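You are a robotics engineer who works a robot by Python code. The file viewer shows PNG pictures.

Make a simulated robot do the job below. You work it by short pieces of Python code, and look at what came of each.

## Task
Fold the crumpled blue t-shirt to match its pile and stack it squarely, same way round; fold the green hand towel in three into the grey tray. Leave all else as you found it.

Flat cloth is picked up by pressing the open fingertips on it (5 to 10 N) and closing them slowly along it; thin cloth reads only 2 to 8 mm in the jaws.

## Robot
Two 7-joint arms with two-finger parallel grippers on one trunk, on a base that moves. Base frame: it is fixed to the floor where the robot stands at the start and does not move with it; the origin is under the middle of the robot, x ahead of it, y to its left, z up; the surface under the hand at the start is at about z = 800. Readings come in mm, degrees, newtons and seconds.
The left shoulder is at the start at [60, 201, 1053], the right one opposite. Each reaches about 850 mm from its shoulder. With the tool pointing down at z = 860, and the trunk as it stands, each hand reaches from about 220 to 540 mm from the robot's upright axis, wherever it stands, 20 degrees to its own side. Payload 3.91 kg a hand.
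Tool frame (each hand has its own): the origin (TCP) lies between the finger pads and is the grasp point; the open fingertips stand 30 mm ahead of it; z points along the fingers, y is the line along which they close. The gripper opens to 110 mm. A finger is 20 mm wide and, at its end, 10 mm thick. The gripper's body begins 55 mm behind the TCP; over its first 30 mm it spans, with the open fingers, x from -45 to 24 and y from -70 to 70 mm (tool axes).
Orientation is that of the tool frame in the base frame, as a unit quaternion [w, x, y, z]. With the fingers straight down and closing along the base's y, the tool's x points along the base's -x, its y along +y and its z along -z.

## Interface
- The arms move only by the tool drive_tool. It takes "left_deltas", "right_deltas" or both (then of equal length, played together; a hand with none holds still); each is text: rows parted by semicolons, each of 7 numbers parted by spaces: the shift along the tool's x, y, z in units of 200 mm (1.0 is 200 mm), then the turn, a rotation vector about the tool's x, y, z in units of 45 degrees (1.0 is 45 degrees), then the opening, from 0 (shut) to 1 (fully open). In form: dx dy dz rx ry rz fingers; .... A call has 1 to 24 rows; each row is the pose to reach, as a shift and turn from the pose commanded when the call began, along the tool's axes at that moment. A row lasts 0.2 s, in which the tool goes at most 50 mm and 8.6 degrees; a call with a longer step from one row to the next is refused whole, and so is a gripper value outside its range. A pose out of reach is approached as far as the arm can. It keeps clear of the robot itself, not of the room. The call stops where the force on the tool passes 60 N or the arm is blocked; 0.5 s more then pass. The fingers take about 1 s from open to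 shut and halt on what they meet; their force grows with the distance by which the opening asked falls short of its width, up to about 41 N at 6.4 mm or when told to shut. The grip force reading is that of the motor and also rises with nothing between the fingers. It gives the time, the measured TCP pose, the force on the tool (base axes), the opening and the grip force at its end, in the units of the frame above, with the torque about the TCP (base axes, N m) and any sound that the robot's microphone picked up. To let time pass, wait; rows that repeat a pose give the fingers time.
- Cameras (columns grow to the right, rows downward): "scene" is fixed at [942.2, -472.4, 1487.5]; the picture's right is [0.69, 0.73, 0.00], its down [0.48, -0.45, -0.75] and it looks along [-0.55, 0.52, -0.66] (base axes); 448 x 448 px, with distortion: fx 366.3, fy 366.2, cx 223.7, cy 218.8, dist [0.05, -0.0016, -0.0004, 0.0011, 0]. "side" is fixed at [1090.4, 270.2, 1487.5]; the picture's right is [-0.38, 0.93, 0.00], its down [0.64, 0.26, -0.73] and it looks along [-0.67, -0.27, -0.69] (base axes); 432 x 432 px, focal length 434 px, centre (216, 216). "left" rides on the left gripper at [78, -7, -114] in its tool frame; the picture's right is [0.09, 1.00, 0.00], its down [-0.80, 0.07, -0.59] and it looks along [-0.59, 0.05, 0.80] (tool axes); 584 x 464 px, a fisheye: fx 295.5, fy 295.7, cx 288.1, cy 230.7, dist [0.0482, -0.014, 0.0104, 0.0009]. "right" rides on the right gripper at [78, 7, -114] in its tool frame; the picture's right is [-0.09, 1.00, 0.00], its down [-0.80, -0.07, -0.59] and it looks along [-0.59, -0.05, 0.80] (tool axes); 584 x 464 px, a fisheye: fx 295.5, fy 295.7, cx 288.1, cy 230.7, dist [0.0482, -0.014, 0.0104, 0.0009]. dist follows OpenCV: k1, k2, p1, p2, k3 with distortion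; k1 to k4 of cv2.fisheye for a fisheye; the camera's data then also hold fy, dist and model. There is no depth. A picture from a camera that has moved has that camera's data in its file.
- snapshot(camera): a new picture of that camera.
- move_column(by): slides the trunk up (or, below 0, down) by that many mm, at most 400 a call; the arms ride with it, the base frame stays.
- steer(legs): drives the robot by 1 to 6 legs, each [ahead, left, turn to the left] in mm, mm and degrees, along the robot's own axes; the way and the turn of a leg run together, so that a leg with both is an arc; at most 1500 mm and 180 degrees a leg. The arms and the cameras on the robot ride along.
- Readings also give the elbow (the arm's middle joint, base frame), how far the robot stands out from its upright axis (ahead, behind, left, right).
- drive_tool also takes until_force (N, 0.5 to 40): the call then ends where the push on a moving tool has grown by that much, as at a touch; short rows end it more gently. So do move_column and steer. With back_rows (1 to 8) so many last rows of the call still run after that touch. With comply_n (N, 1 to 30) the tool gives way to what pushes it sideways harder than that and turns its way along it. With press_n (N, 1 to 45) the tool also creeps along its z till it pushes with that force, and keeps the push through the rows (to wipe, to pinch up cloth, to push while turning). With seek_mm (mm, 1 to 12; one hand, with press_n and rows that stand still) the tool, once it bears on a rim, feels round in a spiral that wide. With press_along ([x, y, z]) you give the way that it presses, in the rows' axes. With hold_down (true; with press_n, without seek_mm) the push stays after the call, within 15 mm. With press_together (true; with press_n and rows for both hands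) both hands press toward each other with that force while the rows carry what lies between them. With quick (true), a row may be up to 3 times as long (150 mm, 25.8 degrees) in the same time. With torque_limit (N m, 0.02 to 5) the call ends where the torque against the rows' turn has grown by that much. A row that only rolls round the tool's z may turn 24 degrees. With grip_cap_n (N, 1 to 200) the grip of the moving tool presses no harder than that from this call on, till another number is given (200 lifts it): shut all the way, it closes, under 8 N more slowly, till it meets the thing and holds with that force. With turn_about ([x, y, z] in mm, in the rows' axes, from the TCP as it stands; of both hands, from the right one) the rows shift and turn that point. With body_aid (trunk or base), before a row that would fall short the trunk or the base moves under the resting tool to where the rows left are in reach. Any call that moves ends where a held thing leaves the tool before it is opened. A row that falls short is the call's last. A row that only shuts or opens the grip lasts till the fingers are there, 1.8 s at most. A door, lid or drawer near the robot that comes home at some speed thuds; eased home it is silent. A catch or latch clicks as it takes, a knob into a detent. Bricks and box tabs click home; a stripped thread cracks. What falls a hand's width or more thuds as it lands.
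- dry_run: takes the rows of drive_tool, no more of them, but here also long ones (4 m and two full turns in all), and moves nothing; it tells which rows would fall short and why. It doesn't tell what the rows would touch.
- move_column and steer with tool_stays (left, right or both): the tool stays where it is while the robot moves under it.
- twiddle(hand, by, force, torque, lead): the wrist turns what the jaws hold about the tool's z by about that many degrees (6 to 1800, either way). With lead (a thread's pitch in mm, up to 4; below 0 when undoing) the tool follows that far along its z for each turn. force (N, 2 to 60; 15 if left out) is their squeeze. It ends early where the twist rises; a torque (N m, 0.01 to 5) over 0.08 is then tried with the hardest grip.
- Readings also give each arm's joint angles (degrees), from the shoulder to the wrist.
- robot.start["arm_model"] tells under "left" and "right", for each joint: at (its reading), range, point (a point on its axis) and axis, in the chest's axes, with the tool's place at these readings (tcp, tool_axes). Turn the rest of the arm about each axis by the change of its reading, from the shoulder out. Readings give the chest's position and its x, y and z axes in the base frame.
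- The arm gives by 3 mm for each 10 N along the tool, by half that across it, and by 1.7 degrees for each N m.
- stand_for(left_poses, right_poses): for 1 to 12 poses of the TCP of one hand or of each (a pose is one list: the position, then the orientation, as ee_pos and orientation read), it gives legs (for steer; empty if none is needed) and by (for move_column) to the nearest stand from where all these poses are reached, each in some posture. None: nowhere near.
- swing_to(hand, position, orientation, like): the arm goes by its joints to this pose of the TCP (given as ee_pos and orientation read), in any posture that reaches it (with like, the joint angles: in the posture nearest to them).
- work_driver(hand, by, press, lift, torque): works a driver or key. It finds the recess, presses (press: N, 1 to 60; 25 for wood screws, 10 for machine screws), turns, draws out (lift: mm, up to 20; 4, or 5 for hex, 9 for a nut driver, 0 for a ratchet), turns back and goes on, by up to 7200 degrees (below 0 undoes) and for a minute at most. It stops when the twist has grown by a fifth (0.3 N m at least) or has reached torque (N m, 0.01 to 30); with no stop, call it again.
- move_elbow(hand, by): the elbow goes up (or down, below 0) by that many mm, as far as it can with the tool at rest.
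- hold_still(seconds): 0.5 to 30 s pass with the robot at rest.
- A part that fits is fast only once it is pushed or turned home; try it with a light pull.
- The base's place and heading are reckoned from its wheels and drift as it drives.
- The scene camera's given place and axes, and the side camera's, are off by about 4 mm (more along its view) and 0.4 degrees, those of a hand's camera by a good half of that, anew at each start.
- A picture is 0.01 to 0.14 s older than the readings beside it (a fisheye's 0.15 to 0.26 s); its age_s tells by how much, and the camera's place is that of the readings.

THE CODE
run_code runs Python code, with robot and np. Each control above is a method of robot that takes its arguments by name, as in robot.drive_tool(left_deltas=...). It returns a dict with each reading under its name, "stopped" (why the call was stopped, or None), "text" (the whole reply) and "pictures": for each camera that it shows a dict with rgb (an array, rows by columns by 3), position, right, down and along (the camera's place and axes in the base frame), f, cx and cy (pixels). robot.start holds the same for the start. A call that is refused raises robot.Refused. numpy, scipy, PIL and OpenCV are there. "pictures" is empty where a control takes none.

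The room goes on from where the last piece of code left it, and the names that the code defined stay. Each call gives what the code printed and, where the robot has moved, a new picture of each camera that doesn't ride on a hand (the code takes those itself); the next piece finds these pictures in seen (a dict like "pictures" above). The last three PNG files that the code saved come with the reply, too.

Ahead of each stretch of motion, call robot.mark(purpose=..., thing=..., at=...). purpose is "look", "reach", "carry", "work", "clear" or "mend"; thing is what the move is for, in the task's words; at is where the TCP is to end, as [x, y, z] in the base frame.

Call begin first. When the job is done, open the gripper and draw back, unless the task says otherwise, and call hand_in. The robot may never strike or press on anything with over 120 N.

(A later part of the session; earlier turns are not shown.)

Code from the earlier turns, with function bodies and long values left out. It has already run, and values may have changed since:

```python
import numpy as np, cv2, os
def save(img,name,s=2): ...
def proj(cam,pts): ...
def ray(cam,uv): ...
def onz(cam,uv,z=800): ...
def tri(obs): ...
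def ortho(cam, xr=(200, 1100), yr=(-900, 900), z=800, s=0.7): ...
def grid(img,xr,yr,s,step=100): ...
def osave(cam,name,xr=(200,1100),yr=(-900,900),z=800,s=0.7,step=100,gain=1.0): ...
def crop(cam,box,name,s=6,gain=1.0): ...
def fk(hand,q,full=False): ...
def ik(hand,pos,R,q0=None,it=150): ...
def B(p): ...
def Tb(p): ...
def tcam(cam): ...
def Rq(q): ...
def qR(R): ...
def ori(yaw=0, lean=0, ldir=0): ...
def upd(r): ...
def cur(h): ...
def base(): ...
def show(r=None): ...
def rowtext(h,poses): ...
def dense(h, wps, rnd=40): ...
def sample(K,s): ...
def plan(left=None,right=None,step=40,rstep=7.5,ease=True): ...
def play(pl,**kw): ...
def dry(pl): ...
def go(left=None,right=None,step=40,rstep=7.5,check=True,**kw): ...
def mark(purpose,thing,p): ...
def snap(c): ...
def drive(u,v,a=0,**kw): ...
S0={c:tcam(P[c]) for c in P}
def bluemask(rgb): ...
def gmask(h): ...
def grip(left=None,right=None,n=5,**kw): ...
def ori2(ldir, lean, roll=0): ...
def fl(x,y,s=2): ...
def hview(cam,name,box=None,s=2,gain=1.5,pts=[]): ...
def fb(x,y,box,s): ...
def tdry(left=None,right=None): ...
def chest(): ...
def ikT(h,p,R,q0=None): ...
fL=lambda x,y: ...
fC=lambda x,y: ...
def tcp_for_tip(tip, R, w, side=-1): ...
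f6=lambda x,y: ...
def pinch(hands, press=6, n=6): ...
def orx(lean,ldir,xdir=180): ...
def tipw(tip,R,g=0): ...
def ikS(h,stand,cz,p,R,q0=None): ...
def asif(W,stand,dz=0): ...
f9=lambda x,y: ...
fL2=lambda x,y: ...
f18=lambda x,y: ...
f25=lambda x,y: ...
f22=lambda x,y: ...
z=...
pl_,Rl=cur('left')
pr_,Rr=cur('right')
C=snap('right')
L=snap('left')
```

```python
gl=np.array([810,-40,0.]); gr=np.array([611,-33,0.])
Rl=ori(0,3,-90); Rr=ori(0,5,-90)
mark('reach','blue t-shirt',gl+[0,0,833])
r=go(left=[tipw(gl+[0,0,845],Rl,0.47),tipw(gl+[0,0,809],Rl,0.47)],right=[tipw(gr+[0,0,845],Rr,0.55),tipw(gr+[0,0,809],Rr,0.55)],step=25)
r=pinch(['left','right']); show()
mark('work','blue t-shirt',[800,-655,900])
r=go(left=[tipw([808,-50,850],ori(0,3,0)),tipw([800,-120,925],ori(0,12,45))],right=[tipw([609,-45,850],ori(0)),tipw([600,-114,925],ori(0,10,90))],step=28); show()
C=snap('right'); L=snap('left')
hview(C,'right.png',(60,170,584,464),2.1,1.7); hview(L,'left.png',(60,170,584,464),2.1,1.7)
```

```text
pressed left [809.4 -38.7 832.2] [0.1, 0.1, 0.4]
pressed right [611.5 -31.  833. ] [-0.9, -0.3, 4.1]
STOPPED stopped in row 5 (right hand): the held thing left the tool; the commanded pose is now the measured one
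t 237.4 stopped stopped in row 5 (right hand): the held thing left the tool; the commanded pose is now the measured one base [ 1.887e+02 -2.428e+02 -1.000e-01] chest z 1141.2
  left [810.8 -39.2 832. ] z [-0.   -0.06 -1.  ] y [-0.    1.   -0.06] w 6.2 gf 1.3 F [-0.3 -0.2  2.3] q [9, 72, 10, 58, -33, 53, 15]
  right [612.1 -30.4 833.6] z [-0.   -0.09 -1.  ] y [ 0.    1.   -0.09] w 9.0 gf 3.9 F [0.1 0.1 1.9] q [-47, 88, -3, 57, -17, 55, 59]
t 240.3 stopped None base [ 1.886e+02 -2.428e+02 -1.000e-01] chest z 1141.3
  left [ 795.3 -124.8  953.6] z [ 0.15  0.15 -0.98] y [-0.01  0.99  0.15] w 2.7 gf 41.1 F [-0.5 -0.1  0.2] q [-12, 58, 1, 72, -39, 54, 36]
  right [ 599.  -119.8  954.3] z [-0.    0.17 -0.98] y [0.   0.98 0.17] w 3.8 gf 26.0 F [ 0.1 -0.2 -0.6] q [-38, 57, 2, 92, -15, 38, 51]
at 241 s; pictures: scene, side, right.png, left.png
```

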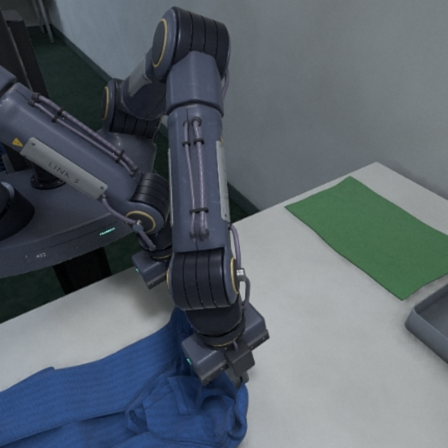

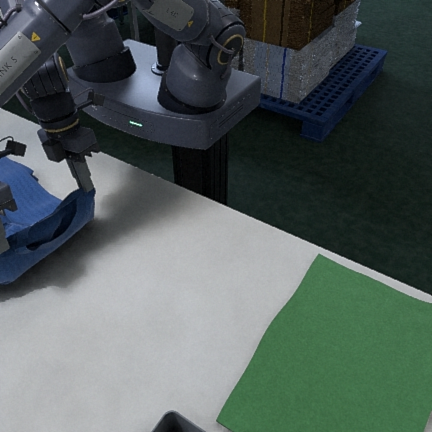

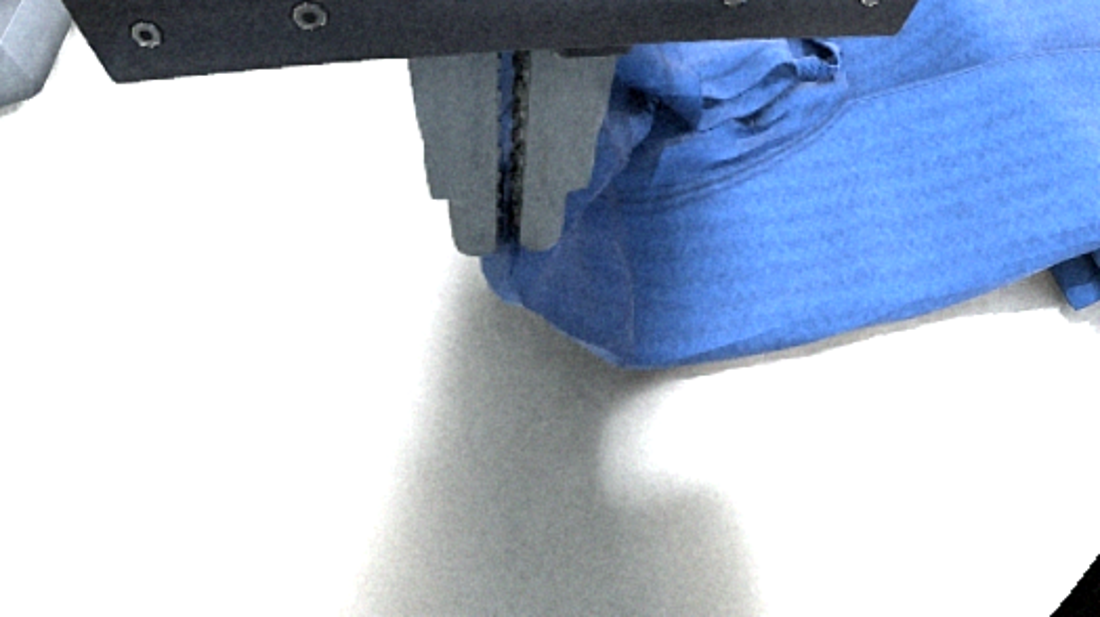

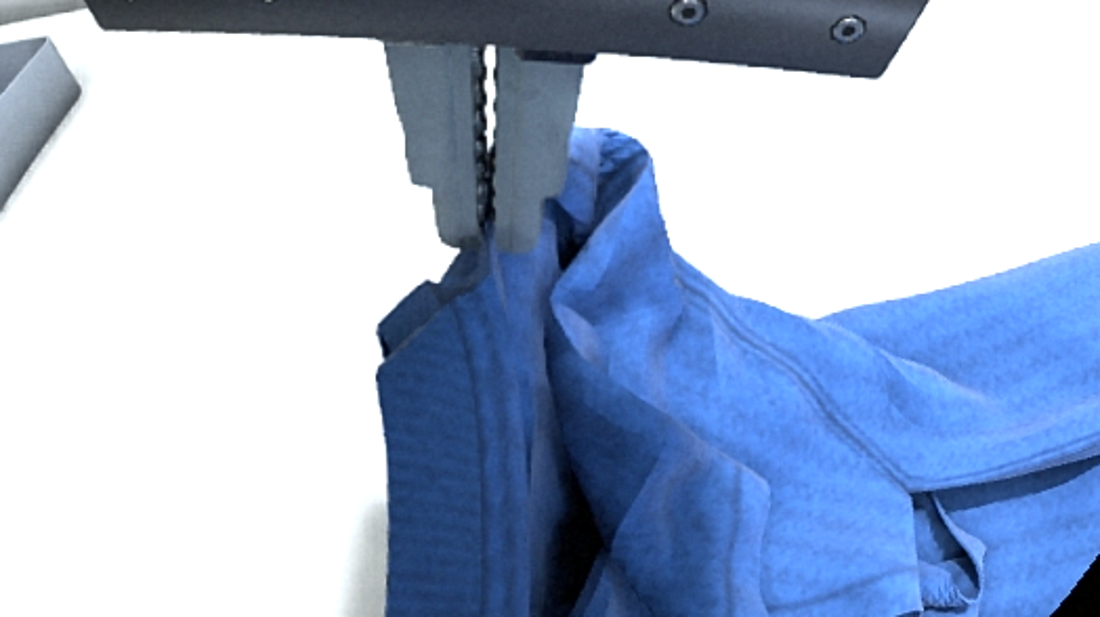

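```python
Sc=snap('scene'); Sd=snap('side')
crop(Sd,(0,150,140,310),'c1.png',6.5,2.0)
crop(Sc,(0,280,290,448),'c2.png',4,1.8)
E_l=[tipw([800,-640,925],ori(0,28,55)),tipw([803,-655,870],ori(0,40,55))]
E_r=[tipw([600,-645,925],ori(0,28,90)),tipw([603,-660,870],ori(0,42,90))]
for st in [(189,-740,0),(189,-780,0)]:
    print(st,dry(plan(asif(E_l,st),asif(E_r,st))))
```

```text
(189, -740, 0) every row is in reach
(189, -780, 0) every row is in reach
at 241 s; pictures: scene, side, c1.png, c2.png
```

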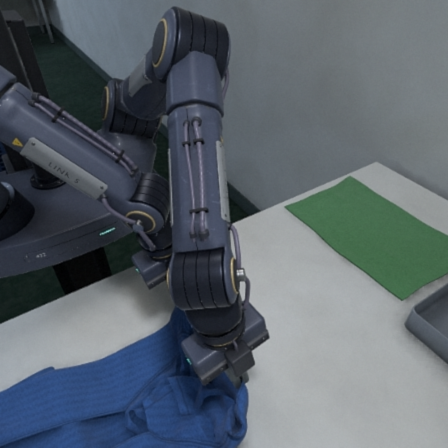

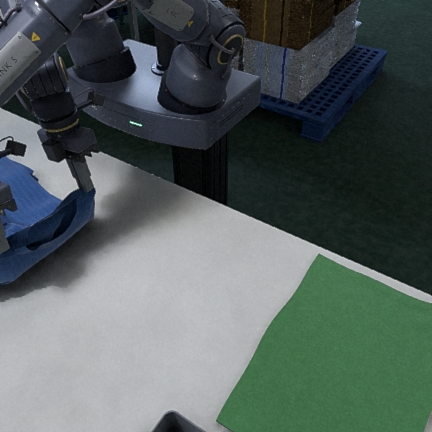

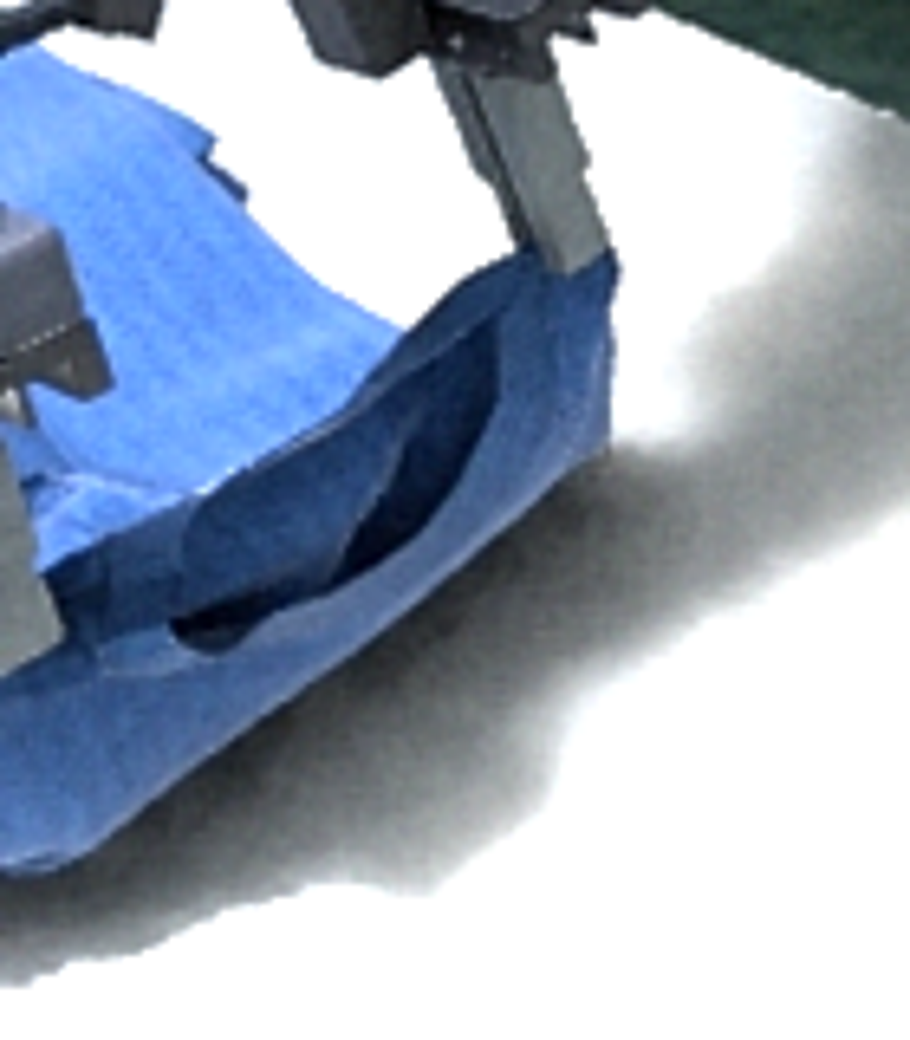

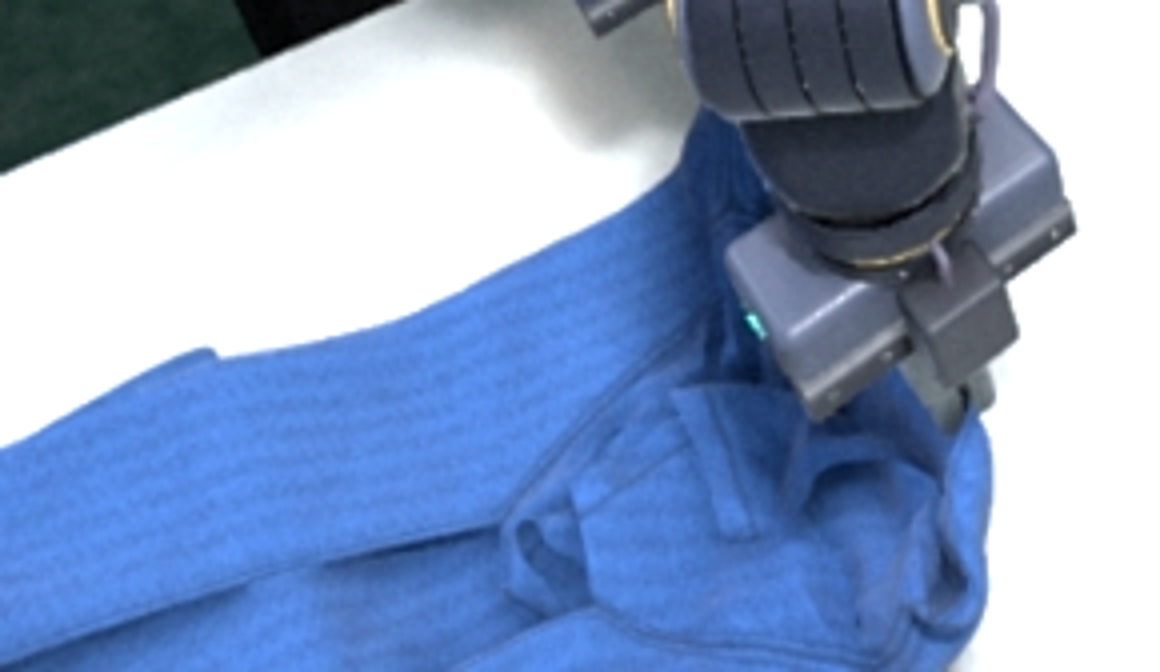

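```python
mark('work','blue t-shirt',[795,-615,953])
r=drive(186,-735,0); show()
Sc=snap('scene'); Sd=snap('side'); C=snap('right'); L=snap('left')
hview(C,'right.png',None,1.9,1.6); hview(L,'left.png',None,1.9,1.6)
crop(Sc,(0,320,200,448),'c2.png',5,1.8)
```

```text
t 243.6 stopped None base [ 1.872e+02 -7.437e+02 -1.000e-01] chest z 1141.3
  left [ 789.9 -627.4  953.4] z [ 0.15  0.15 -0.98] y [-0.01  0.99  0.15] w 2.7 gf 41.3 F [-0.1  0.3  0.4] q [-12, 58, 1, 72, -39, 54, 36]
  right [ 594.3 -621.2  954.1] z [-0.    0.17 -0.99] y [0.01 0.99 0.17] w 3.8 gf 25.9 F [ 0.1 -0.2 -0.5] q [-38, 57, 2, 92, -15, 38, 51]
at 244 s; pictures: scene, side, right.png, left.png, c2.png
```

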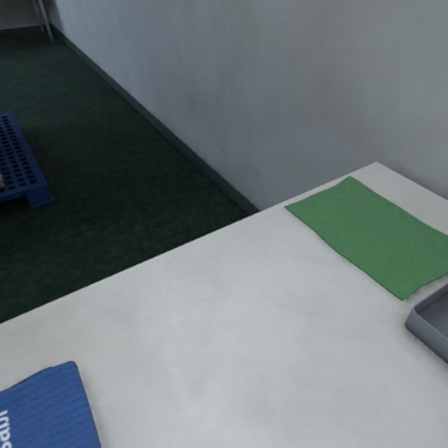

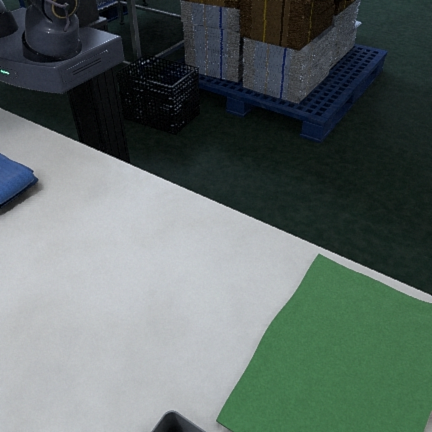

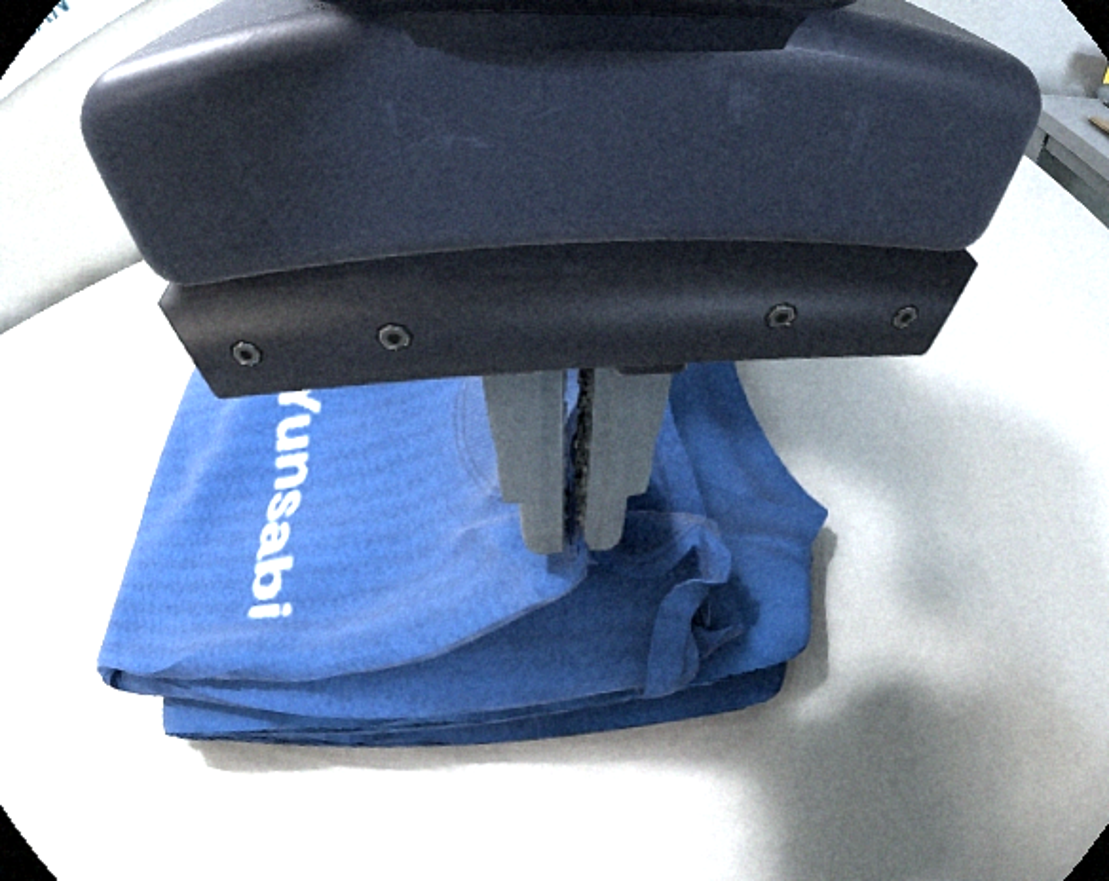

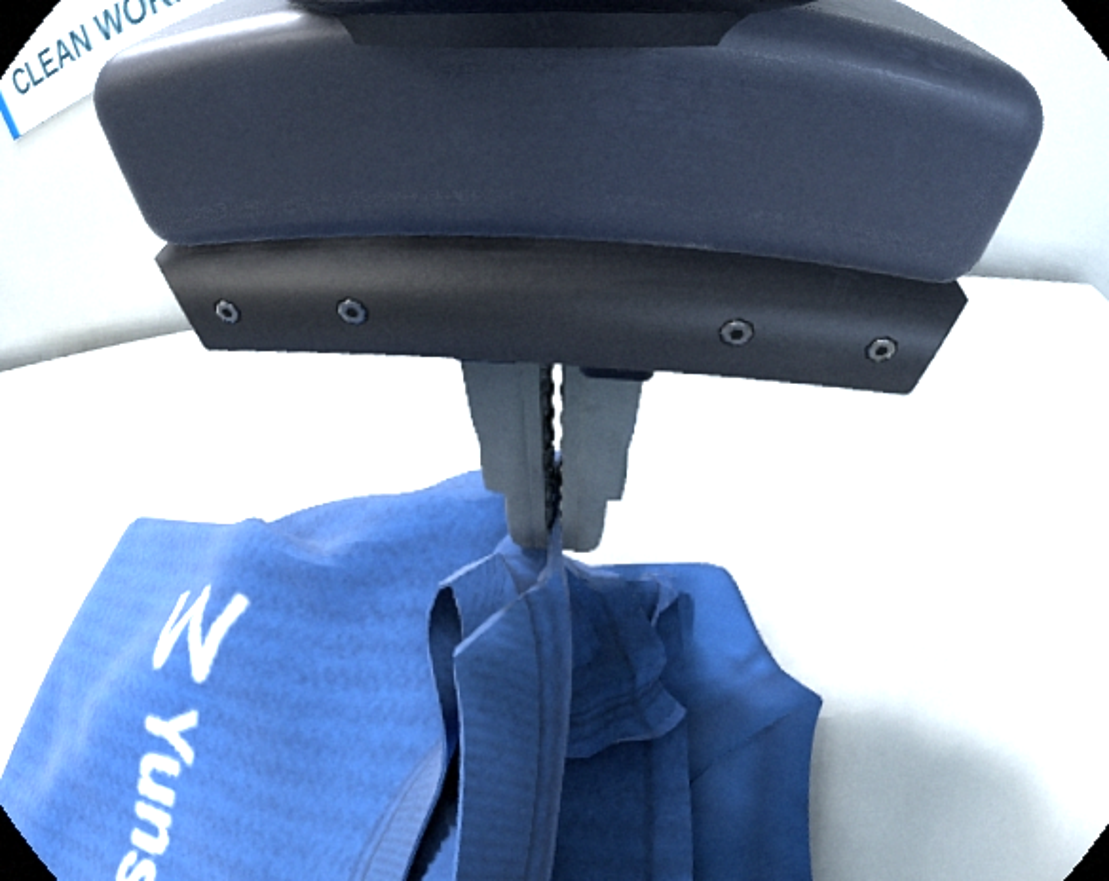

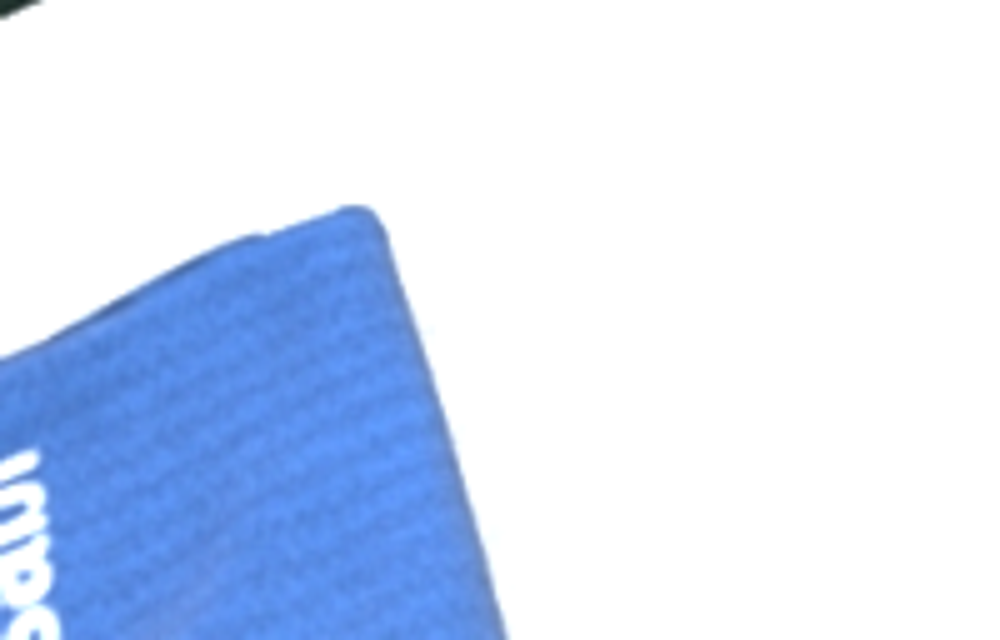

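```python
f19=lambda x,y: fb(x,y,(0,0),1.9)
z=832
print('pile near',[onz(C,f19(*q),z).round(0).tolist() for q in [(165,730),(400,729),(600,702),(780,662),(808,645),(827,515)]])
print('pile far',[onz(L,f19(*q),z).round(0).tolist() for q in [(620,564),(725,567),(822,700)]])
for z in [845,860]:
    print(z,'fold near',[onz(C,f19(*q),z).round(0).tolist() for q in [(98,662),(145,510),(195,375)]],'far',[onz(L,f19(*q),z).round(0).tolist() for q in [(135,520),(5,770)]])
    print(z,'far edge',[onz(L,f19(*q),z).round(0).tolist() for q in [(250,520),(400,492),(480,470)]],'near edge',[onz(C,f19(*q),z).round(0).tolist() for q in [(280,682),(430,655)]])
print('i',tri([(C,f19(283,610)),(Sc,(0+30/5,320+455/5))]),'W',[onz(L,f19(208,588),z).round(0) for z in (860,875)])
```

```text
pile near [[550.0, -382.0, 832.0], [554.0, -525.0, 832.0], [558.0, -613.0, 832.0], [561.0, -689.0, 832.0], [565.0, -702.0, 832.0], [622.0, -729.0, 832.0]]
pile far [[839.0, -634.0, 832.0], [837.0, -682.0, 832.0], [771.0, -717.0, 832.0]]
845 fold near [[584.0, -327.0, 845.0], [687.0, -335.0, 845.0], [806.0, -336.0, 845.0]] far [[847.0, -325.0, 845.0], [672.0, -326.0, 845.0]]
845 far edge [[852.0, -427.0, 845.0], [873.0, -518.0, 845.0], [888.0, -560.0, 845.0]] near edge [[574.0, -468.0, 845.0], [583.0, -545.0, 845.0]]
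860 fold near [[580.0, -348.0, 860.0], [676.0, -355.0, 860.0], [787.0, -356.0, 860.0]] far [[836.0, -349.0, 860.0], [674.0, -349.0, 860.0]]
860 far edge [[841.0, -443.0, 860.0], [861.0, -528.0, 860.0], [875.0, -566.0, 860.0]] near edge [[570.0, -479.0, 860.0], [578.0, -551.0, 860.0]]
i (array([ 608.54631151, -456.64025705,  841.52869032]), [6.4, 6.4]) W [array([ 797., -438.,  860.]), array([ 789., -455.,  875.])]
at 244 s; pictures: none, as the robot has not moved
```

```python
E_l=[tipw([770,-668,915],ori(0,28,65)),tipw([778,-694,890],ori(0,44,70)),tipw([786,-696,868],ori(0,52,72))]
E_r=[tipw([570,-668,915],ori(0,28,75)),tipw([578,-697,890],ori(0,44,75)),tipw([586,-699,866],ori(0,52,75))]
mark('work','blue t-shirt',E_l[-1][0])
r=go(left=E_l,right=E_r,step=20,rstep=6); show()
Sc=snap('scene'); Sd=snap('side'); C=snap('right'); L=snap('left')
hview(C,'right.png',None,1.9,1.6); hview(L,'left.png',None,1.9,1.6)
osave(Sc,'o.png',xr=(500,760),yr=(-560,-300),z=850,s=3.5,step=20,gain=1.5)
```

```text
t 247.2 stopped None base [ 1.872e+02 -7.438e+02 -1.000e-01] chest z 1141.3
  left [ 778.6 -718.8  885.6] z [ 0.25  0.75 -0.62] y [-0.11  0.65  0.75] w 2.7 gf 41.3 F [-0.3  0.1  0.4] q [-35, 91, -16, 47, -51, 79, 57]
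  right [ 580.2 -722.2  883.8] z [ 0.2   0.76 -0.61] y [-0.1   0.64  0.76] w 3.6 gf 25.5 F [-0.5 -0.2 -0.7] q [20, 66, 27, 120, -39, -13, 26]
at 248 s; pictures: scene, side, right.png, left.png, o.png
```

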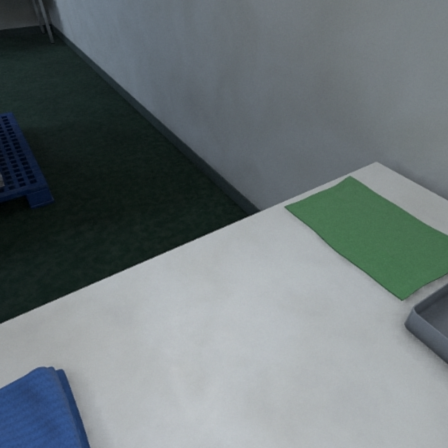

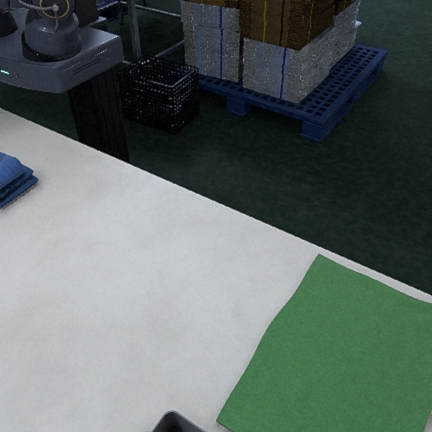

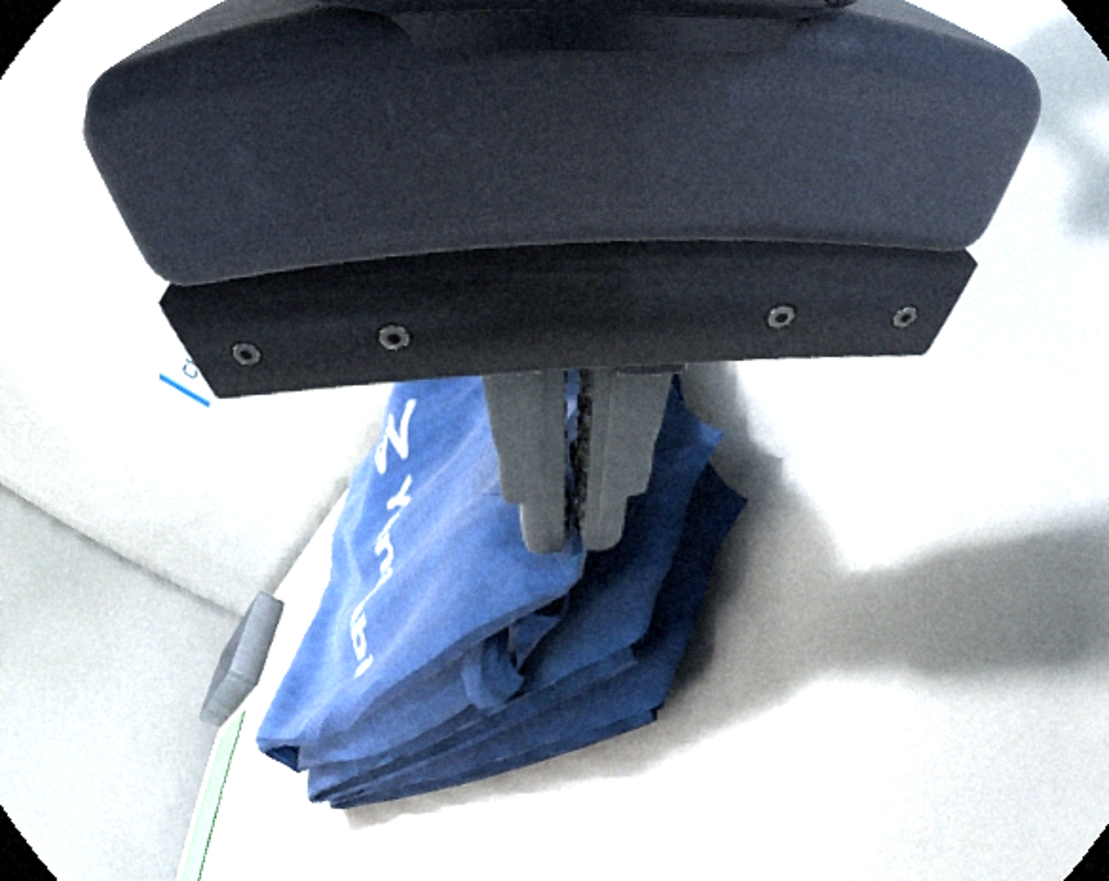

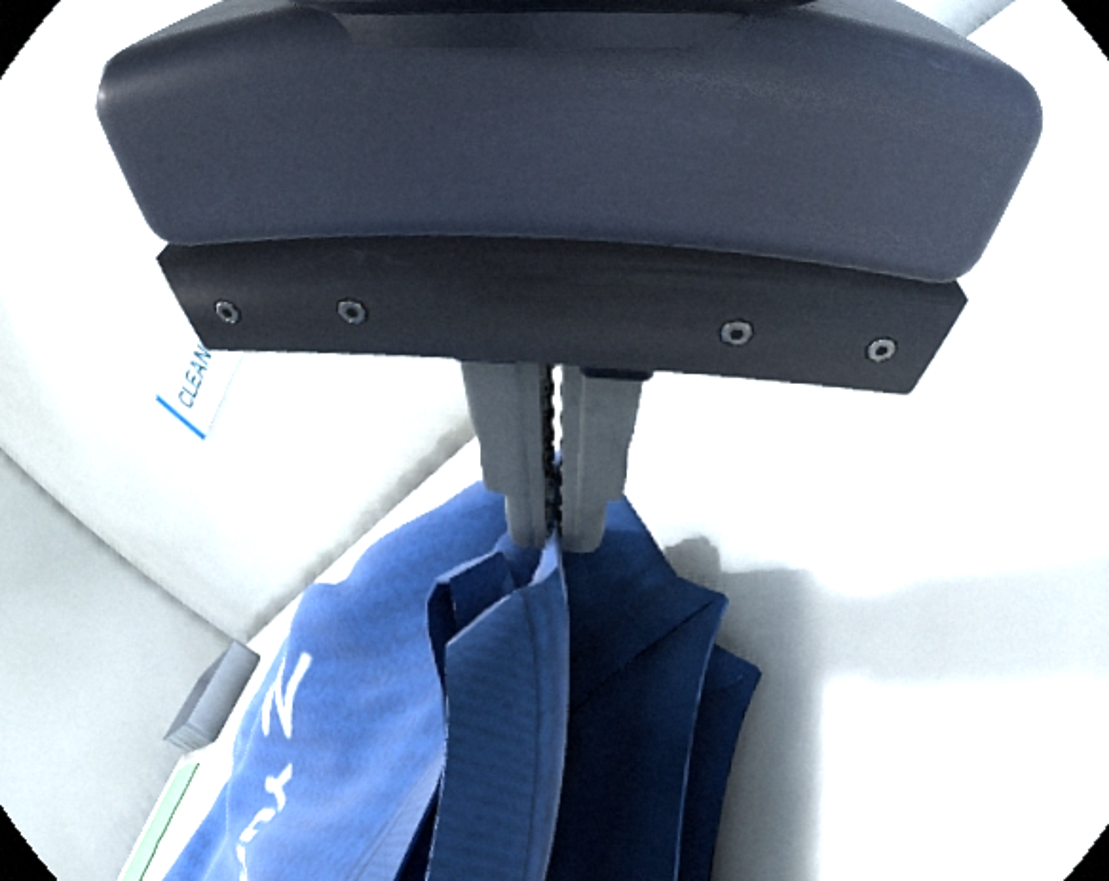

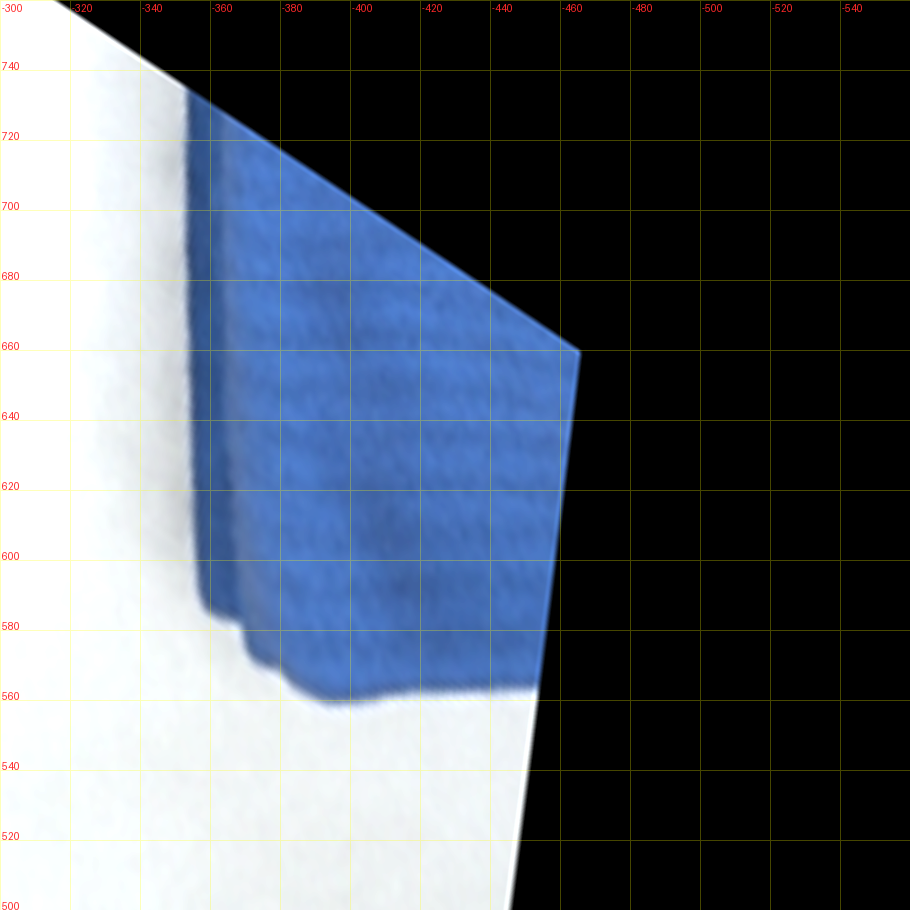

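```python
pl_,Rl=cur('left'); pr_,Rr=cur('right')
mark('clear','blue t-shirt',[760,-640,1090])
dl=np.array([0,-3,-8.]); 
r=go(left=[(pl_+dl,Rl,0),(pl_+dl+[0,0,3],Rl,0.12),(pl_+dl+[0,-3,8],Rl,0.24),(pl_-45*Rl[:,2],Rl,0.3)],
     right=[(pr_+dl,Rr,0),(pr_+dl+[0,0,3],Rr,0.12),(pr_+dl+[0,-3,8],Rr,0.24),(pr_-45*Rr[:,2],Rr,0.3)],step=15)
r=go(left=[([760,-730,1000],ori(0,30,60),0.8),([720,-500,1100],ori(0,8,0),1)],right=[([560,-750,990],ori(0,30,75),0.8),([540,-720,1060],ori(15,18,60),1)],step=42); show()
C=snap('right'); L=snap('left'); Sd=snap('side')
hview(C,'right.png',(40,150,500,464),2.4,1.6); hview(L,'left.png',(60,170,584,464),2.1,1.6)
osave(L,'o.png',xr=(520,900),yr=(-780,-320),z=855,s=2.3,step=20,gain=1.5)
```

```text
t 253.0 stopped None base [ 1.872e+02 -7.438e+02 -1.000e-01] chest z 1141.1
  left [ 719.2 -499.2 1100.1] z [ 0.15  0.   -0.99] y [-0.  1.  0.] w 108.4 gf 0.1 F [-0.1 -0.1  0.3] q [0, 28, 2, 87, -25, 59, 13]
  right [ 538.8 -720.  1059.7] z [ 0.16  0.27 -0.95] y [-0.28  0.94  0.22] w 108.4 gf 0.1 F [-0.6 -0.5 -0.3] q [-23, 27, 18, 119, -31, 35, 47]
at 253 s; pictures: scene, side, right.png, left.png, o.png
```

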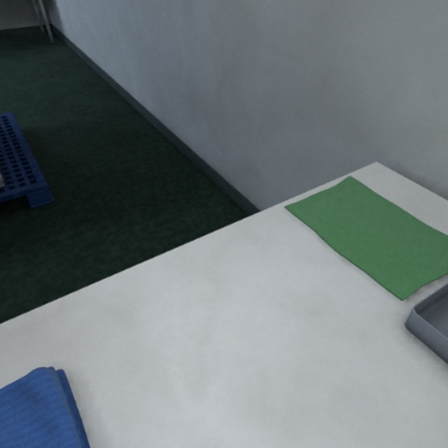

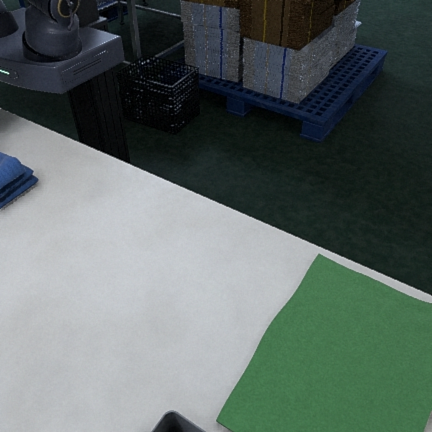

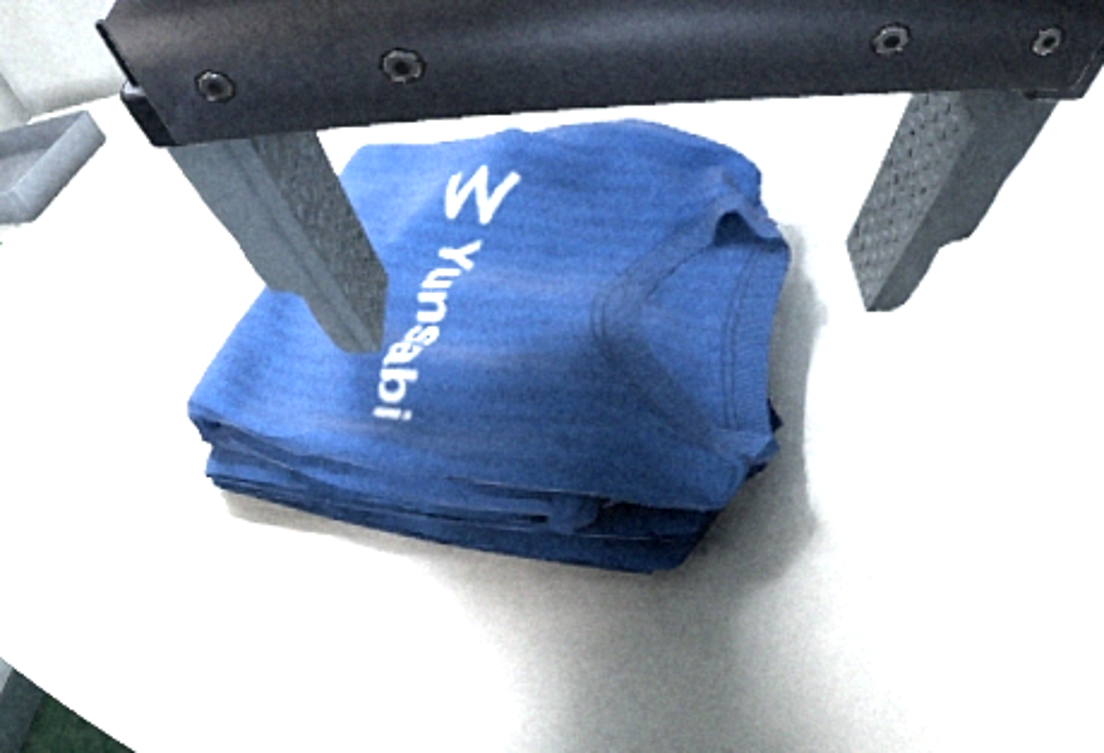

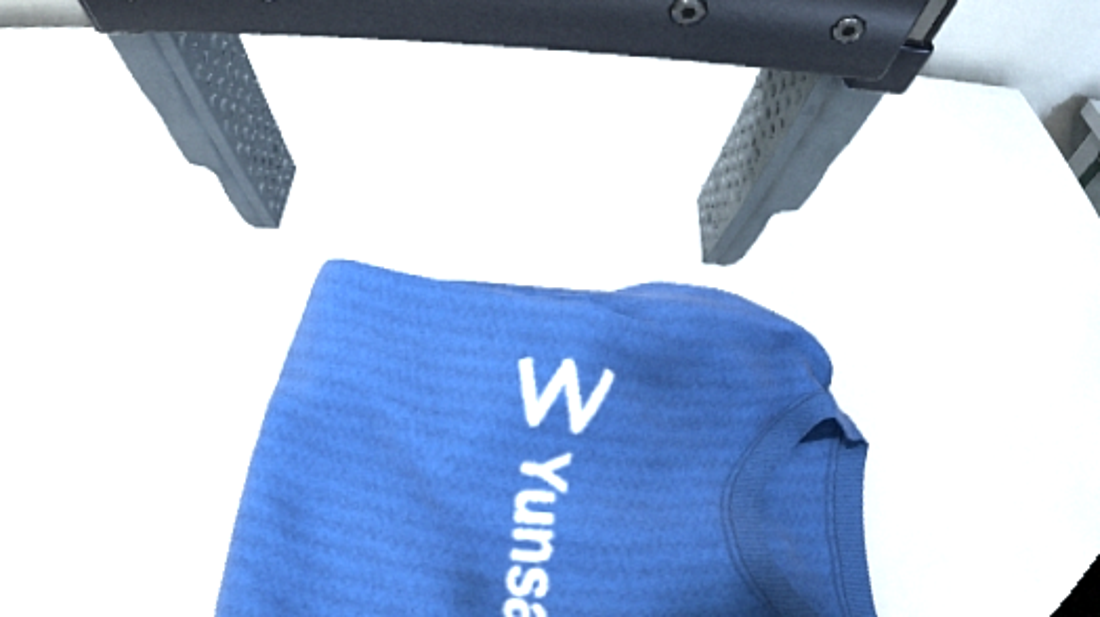

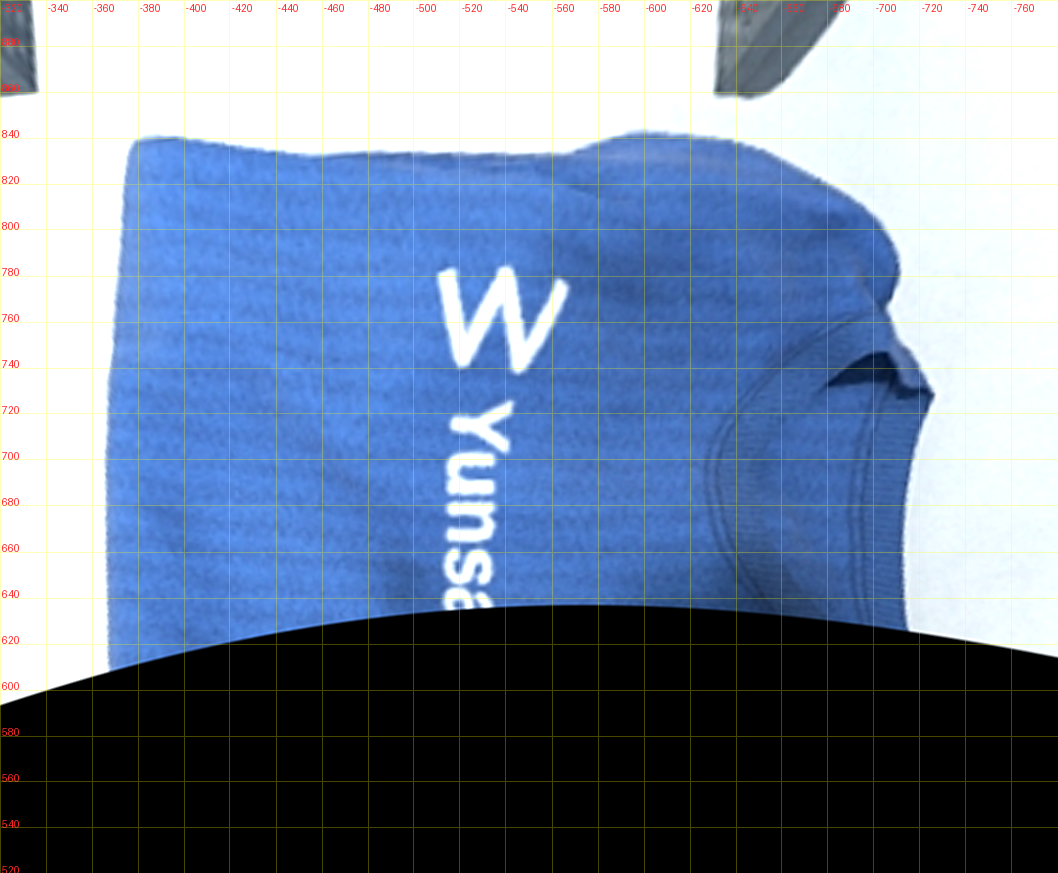

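```python
fc=lambda x,y: fb(x,y,(40,150),2.4); fl_=lambda x,y: fb(x,y,(60,170),2.1)
for nm,a,b in [('W tipR',(518,172),(611,371)),('W mid',(482,168),(568,360)),('W l',(452,175),(524,359)),('W b1',(448,217),(532,426)),('W b2',(488,223),(580,432)),('Y',(440,270),(522,472)),('far neck',(790,248),(868,444)),('collar bottom',(592,318),(723,510)),('far fold',(362,145),(332,262))]:
    p,e=tri([(C,fc(*a)),(L,fl_(*b))]); print(nm,p.round(0),e)
osave(C,'o.png',xr=(520,900),yr=(-780,-320),z=858,s=2.3,step=20,gain=1.5)
CF,LF=C,L
```

```text
W tipR [ 769. -562.  881.] [2.5, 2.5]
W mid [ 771. -537.  886.] [1.5, 1.5]
W l [ 771. -513.  882.] [0.8, 0.8]
W b1 [ 735. -521.  875.] [1.7, 1.7]
W b2 [ 736. -547.  868.] [1.8, 1.8]
Y [ 713. -516.  852.] [1.5, 1.5]
far neck [ 734. -736.  841.] [1.4, 1.4]
collar bottom [ 691. -627.  842.] [7.5, 7.5]
far fold [ 835. -387.  865.] [4.2, 4.2]
at 253 s; pictures: o.png
```

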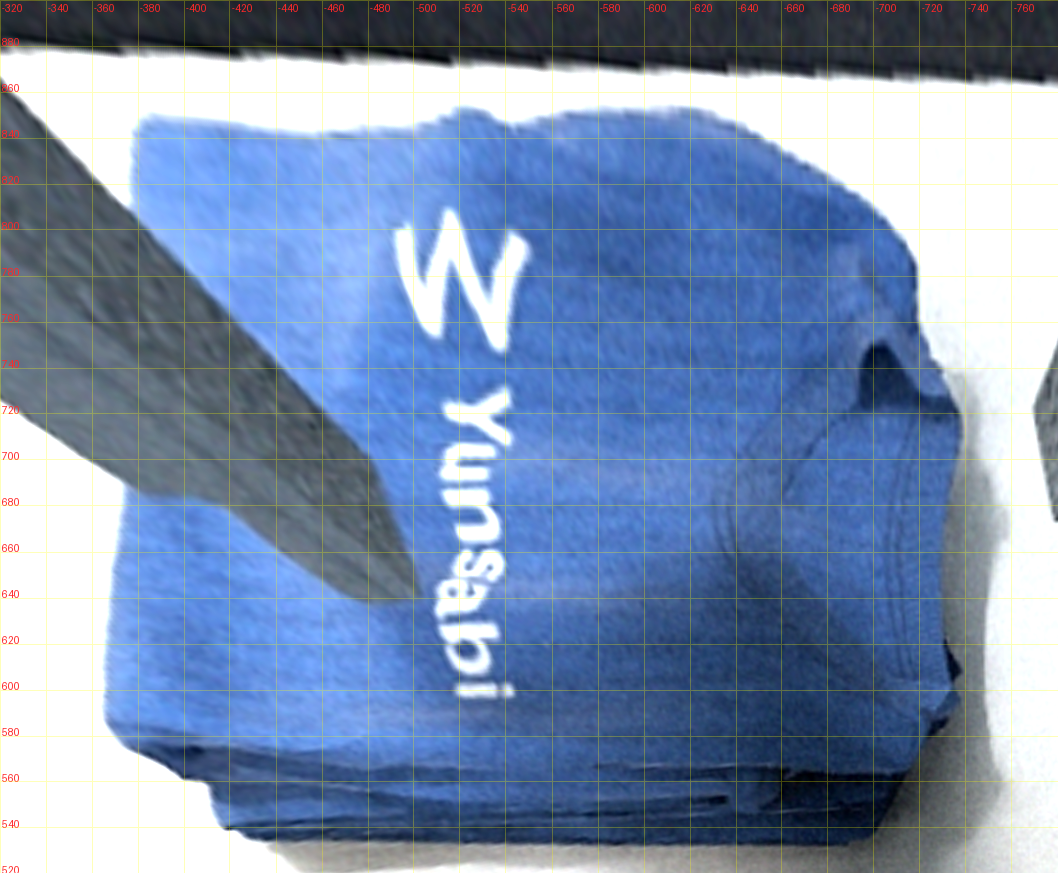

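```python
def hmap(cams,xr,yr,zs,win=21,s=1.0):
    best=None; sc=[]
    for z in zs:
        im=[cv2.cvtColor(ortho(c,xr,yr,z,s),cv2.COLOR_RGB2GRAY).astype(np.float32) for c in cams]
        im=[cv2.GaussianBlur(a,(0,0),1.0)-cv2.GaussianBlur(a,(0,0),5) for a in im]
        g=lambda a: cv2.GaussianBlur(a,(0,0),win/2)
        sc.append(g(im[0]*im[1])/np.sqrt(g(im[0]**2)*g(im[1]**2)+1e-6))
    sc=np.array(sc); return np.array(zs)[sc.argmax(0)],sc.max(0)
Hm,Q=hmap([CF,LF],(620,850),(-740,-360),list(range(830,905,2)))
print('    ',' '.join('%4d'%(-360-j) for j in range(15,380,25)))
for i in range(10,230,20): print(850-i,' ',' '.join(('%4d'%(Hm[i,j]-832) if Q[i,j]>0.35 else '   .') for j in range(15,380,25)))
```

```text
-375 -400 -425 -450 -475 -500 -525 -550 -575 -600 -625 -650 -675 -700 -725
840      .   42   42   42   40   40    .    .    .   40   42    4    .    .    .
820      .    .   44   44   42   42   46   52   44   42   46   46   44    .    6
800      .    .   44   44   42   44   48   50   46    .   48   50   52   10   10
780      .    .    .    .    .   46    0   48   48    .    .   54   58   10   12
760      .    .    .    .   44   46   48   48   46    .    .    .    .    .   -2
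740      .    .    .    .    .   44   44    .   46    4    .    .   10   10    4
720      .    .    .    .    .    .   32   30    .    4    .    .   10   10    2
700     18    .    .    .    .   30   32    .    .    .    .    .    .    .    0
680     20    .    .    .    .    .    .    .    .    .    .    .    .    .    .
660     24   -2    .    .    .    .    .    .    .    .    .   22    .    .    .
640     26   28    .    .    .    .    .    .   24    4    6    .    .    .    .
at 253 s; pictures: none, as the robot has not moved
```

```python
Rp=ori(0,8,0)
mark('work','blue t-shirt',tipw([792,-595,845],Rp)[0])
r=go(left=[tipw([785,-590,930],Rp,0.9),tipw([792,-595,880],Rp,0.9)],step=40)
r=go(left=[tipw([792,-595,838],Rp,0.9)],step=10,until_force=6); show()
mark('work','blue t-shirt',tipw([795,-470,845],Rp)[0])
r=go(left=[tipw([792,-590,905],Rp,0.9),tipw([795,-475,905],Rp,0.9),tipw([795,-470,878],Rp,0.9)],step=35)
r=go(left=[tipw([795,-470,838],Rp,0.9)],step=10,until_force=6); show()
mark('clear','blue t-shirt',[700,-470,1080])
r=go(left=[tipw([792,-470,915],Rp,0.9),([700,-470,1080],ori(0,5,0),1)],step=42); show()
C=snap('right'); L=snap('left')
hview(C,'right.png',(40,150,500,464),2.4,1.6)
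osave(L,'o.png',xr=(520,900),yr=(-780,-320),z=858,s=2.3,step=20,gain=1.5)
Hm,Q=hmap([C,L],(620,850),(-740,-360),list(range(830,905,2)))
print('    ',' '.join('%4d'%(-360-j) for j in range(15,380,25)))
for i in range(10,230,20): print(850-i,' ',' '.join(('%4d'%(Hm[i,j]-832) if Q[i,j]>0.35 else '   .') for j in range(15,380,25)))
```

```text
STOPPED stopped in row 5 (left hand): the force on the tool changed by as much as was asked; the commanded pose now lies on the row's line, as far along as the tool got
t 257.3 stopped stopped in row 5 (left hand): the force on the tool changed by as much as was asked; the commanded pose now lies on the row's line, as far along as the tool got base [ 1.872e+02 -7.438e+02 -1.000e-01] chest z 1141.0
  left [ 788.  -595.6  885.2] z [ 0.14  0.01 -0.99] y [-0.    1.    0.01] w 99.8 gf 0.0 F [-0.1 -0.2  4.2] q [-5, 62, -3, 74, -29, 41, 25]
  right [ 538.7 -720.4 1059.7] z [ 0.16  0.27 -0.95] y [-0.28  0.94  0.22] w 108.4 gf 0.0 F [-0.1 -0.  -0.2] q [-23, 27, 18, 119, -31, 35, 48]
STOPPED stopped in row 4 (left hand): the force on the tool changed by as much as was asked; the commanded pose now lies on the row's line, as far along as the tool got
t 261.2 stopped stopped in row 4 (left hand): the force on the tool changed by as much as was asked; the commanded pose now lies on the row's line, as far along as the tool got base [ 1.872e+02 -7.438e+02 -1.000e-01] chest z 1141.0
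  left [ 790.4 -470.3  883.9] z [ 0.14 -0.01 -0.99] y [-0.    1.   -0.01] w 99.8 gf 0.0 F [0.3 0.2 4.3] q [9, 58, -1, 73, -27, 41, 8]
  right [ 538.8 -720.1 1059.7] z [ 0.16  0.27 -0.95] y [-0.28  0.94  0.22] w 108.4 gf 0.1 F [-0.3 -0.4 -0.4] q [-23, 27, 18, 119, -31, 35, 47]
t 263.0 stopped None base [ 1.872e+02 -7.438e+02 -1.000e-01] chest z 1141.0
  left [ 699.7 -470.9 1079.4] z [ 0.09  0.   -1.  ] y [0.01 1.   0.  ] w 108.9 gf 0.1 F [ 0.1 -0.1  0.2] q [3, 27, 1, 89, -24, 59, 8]
  right [ 538.8 -720.  1059.7] z [ 0.16  0.27 -0.95] y [-0.28  0.94  0.22] w 108.4 gf 0.0 F [-0.3 -0.4 -0.3] q [-23, 27, 18, 119, -31, 35, 47]
     -375 -400 -425 -450 -475 -500 -525 -550 -575 -600 -625 -650 -675 -700 -725
840      .   40   42   40   32   30   38    .    .    .   58   52    .   -2    0
820      .    .   42   42   32   30    .   44   48    .   58   52    .    2    8
800      .    .   42   42   34   70    .    .   50    .   56   56    .   10   12
780      .    .    .    .    .   46   48   48   48   50   60   66    .   12   12
760      .    .    .    .   44   46   48   48   48   44   42   32    .    .    6
740      .    .    .    .    .   46   46   42   48    2   24    .   16    .    8
720      .    .    .    .    .    .   36   36    .   30    .    .   16    .    8
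700     18    .    .    .    .    .   34    .    .    .    .   16   14    .   -2
680     20    .    .    .    .    .    .    .   18   -2    .    .    .    .   -2
660     22    0    .    .    .    .    .    .   16    0   26    .    .    .    .
640     26    2   32    .    .    .    .    .   70   22   24   18   16    .   -2
at 263 s; pictures: scene, side, right.png, o.png
```

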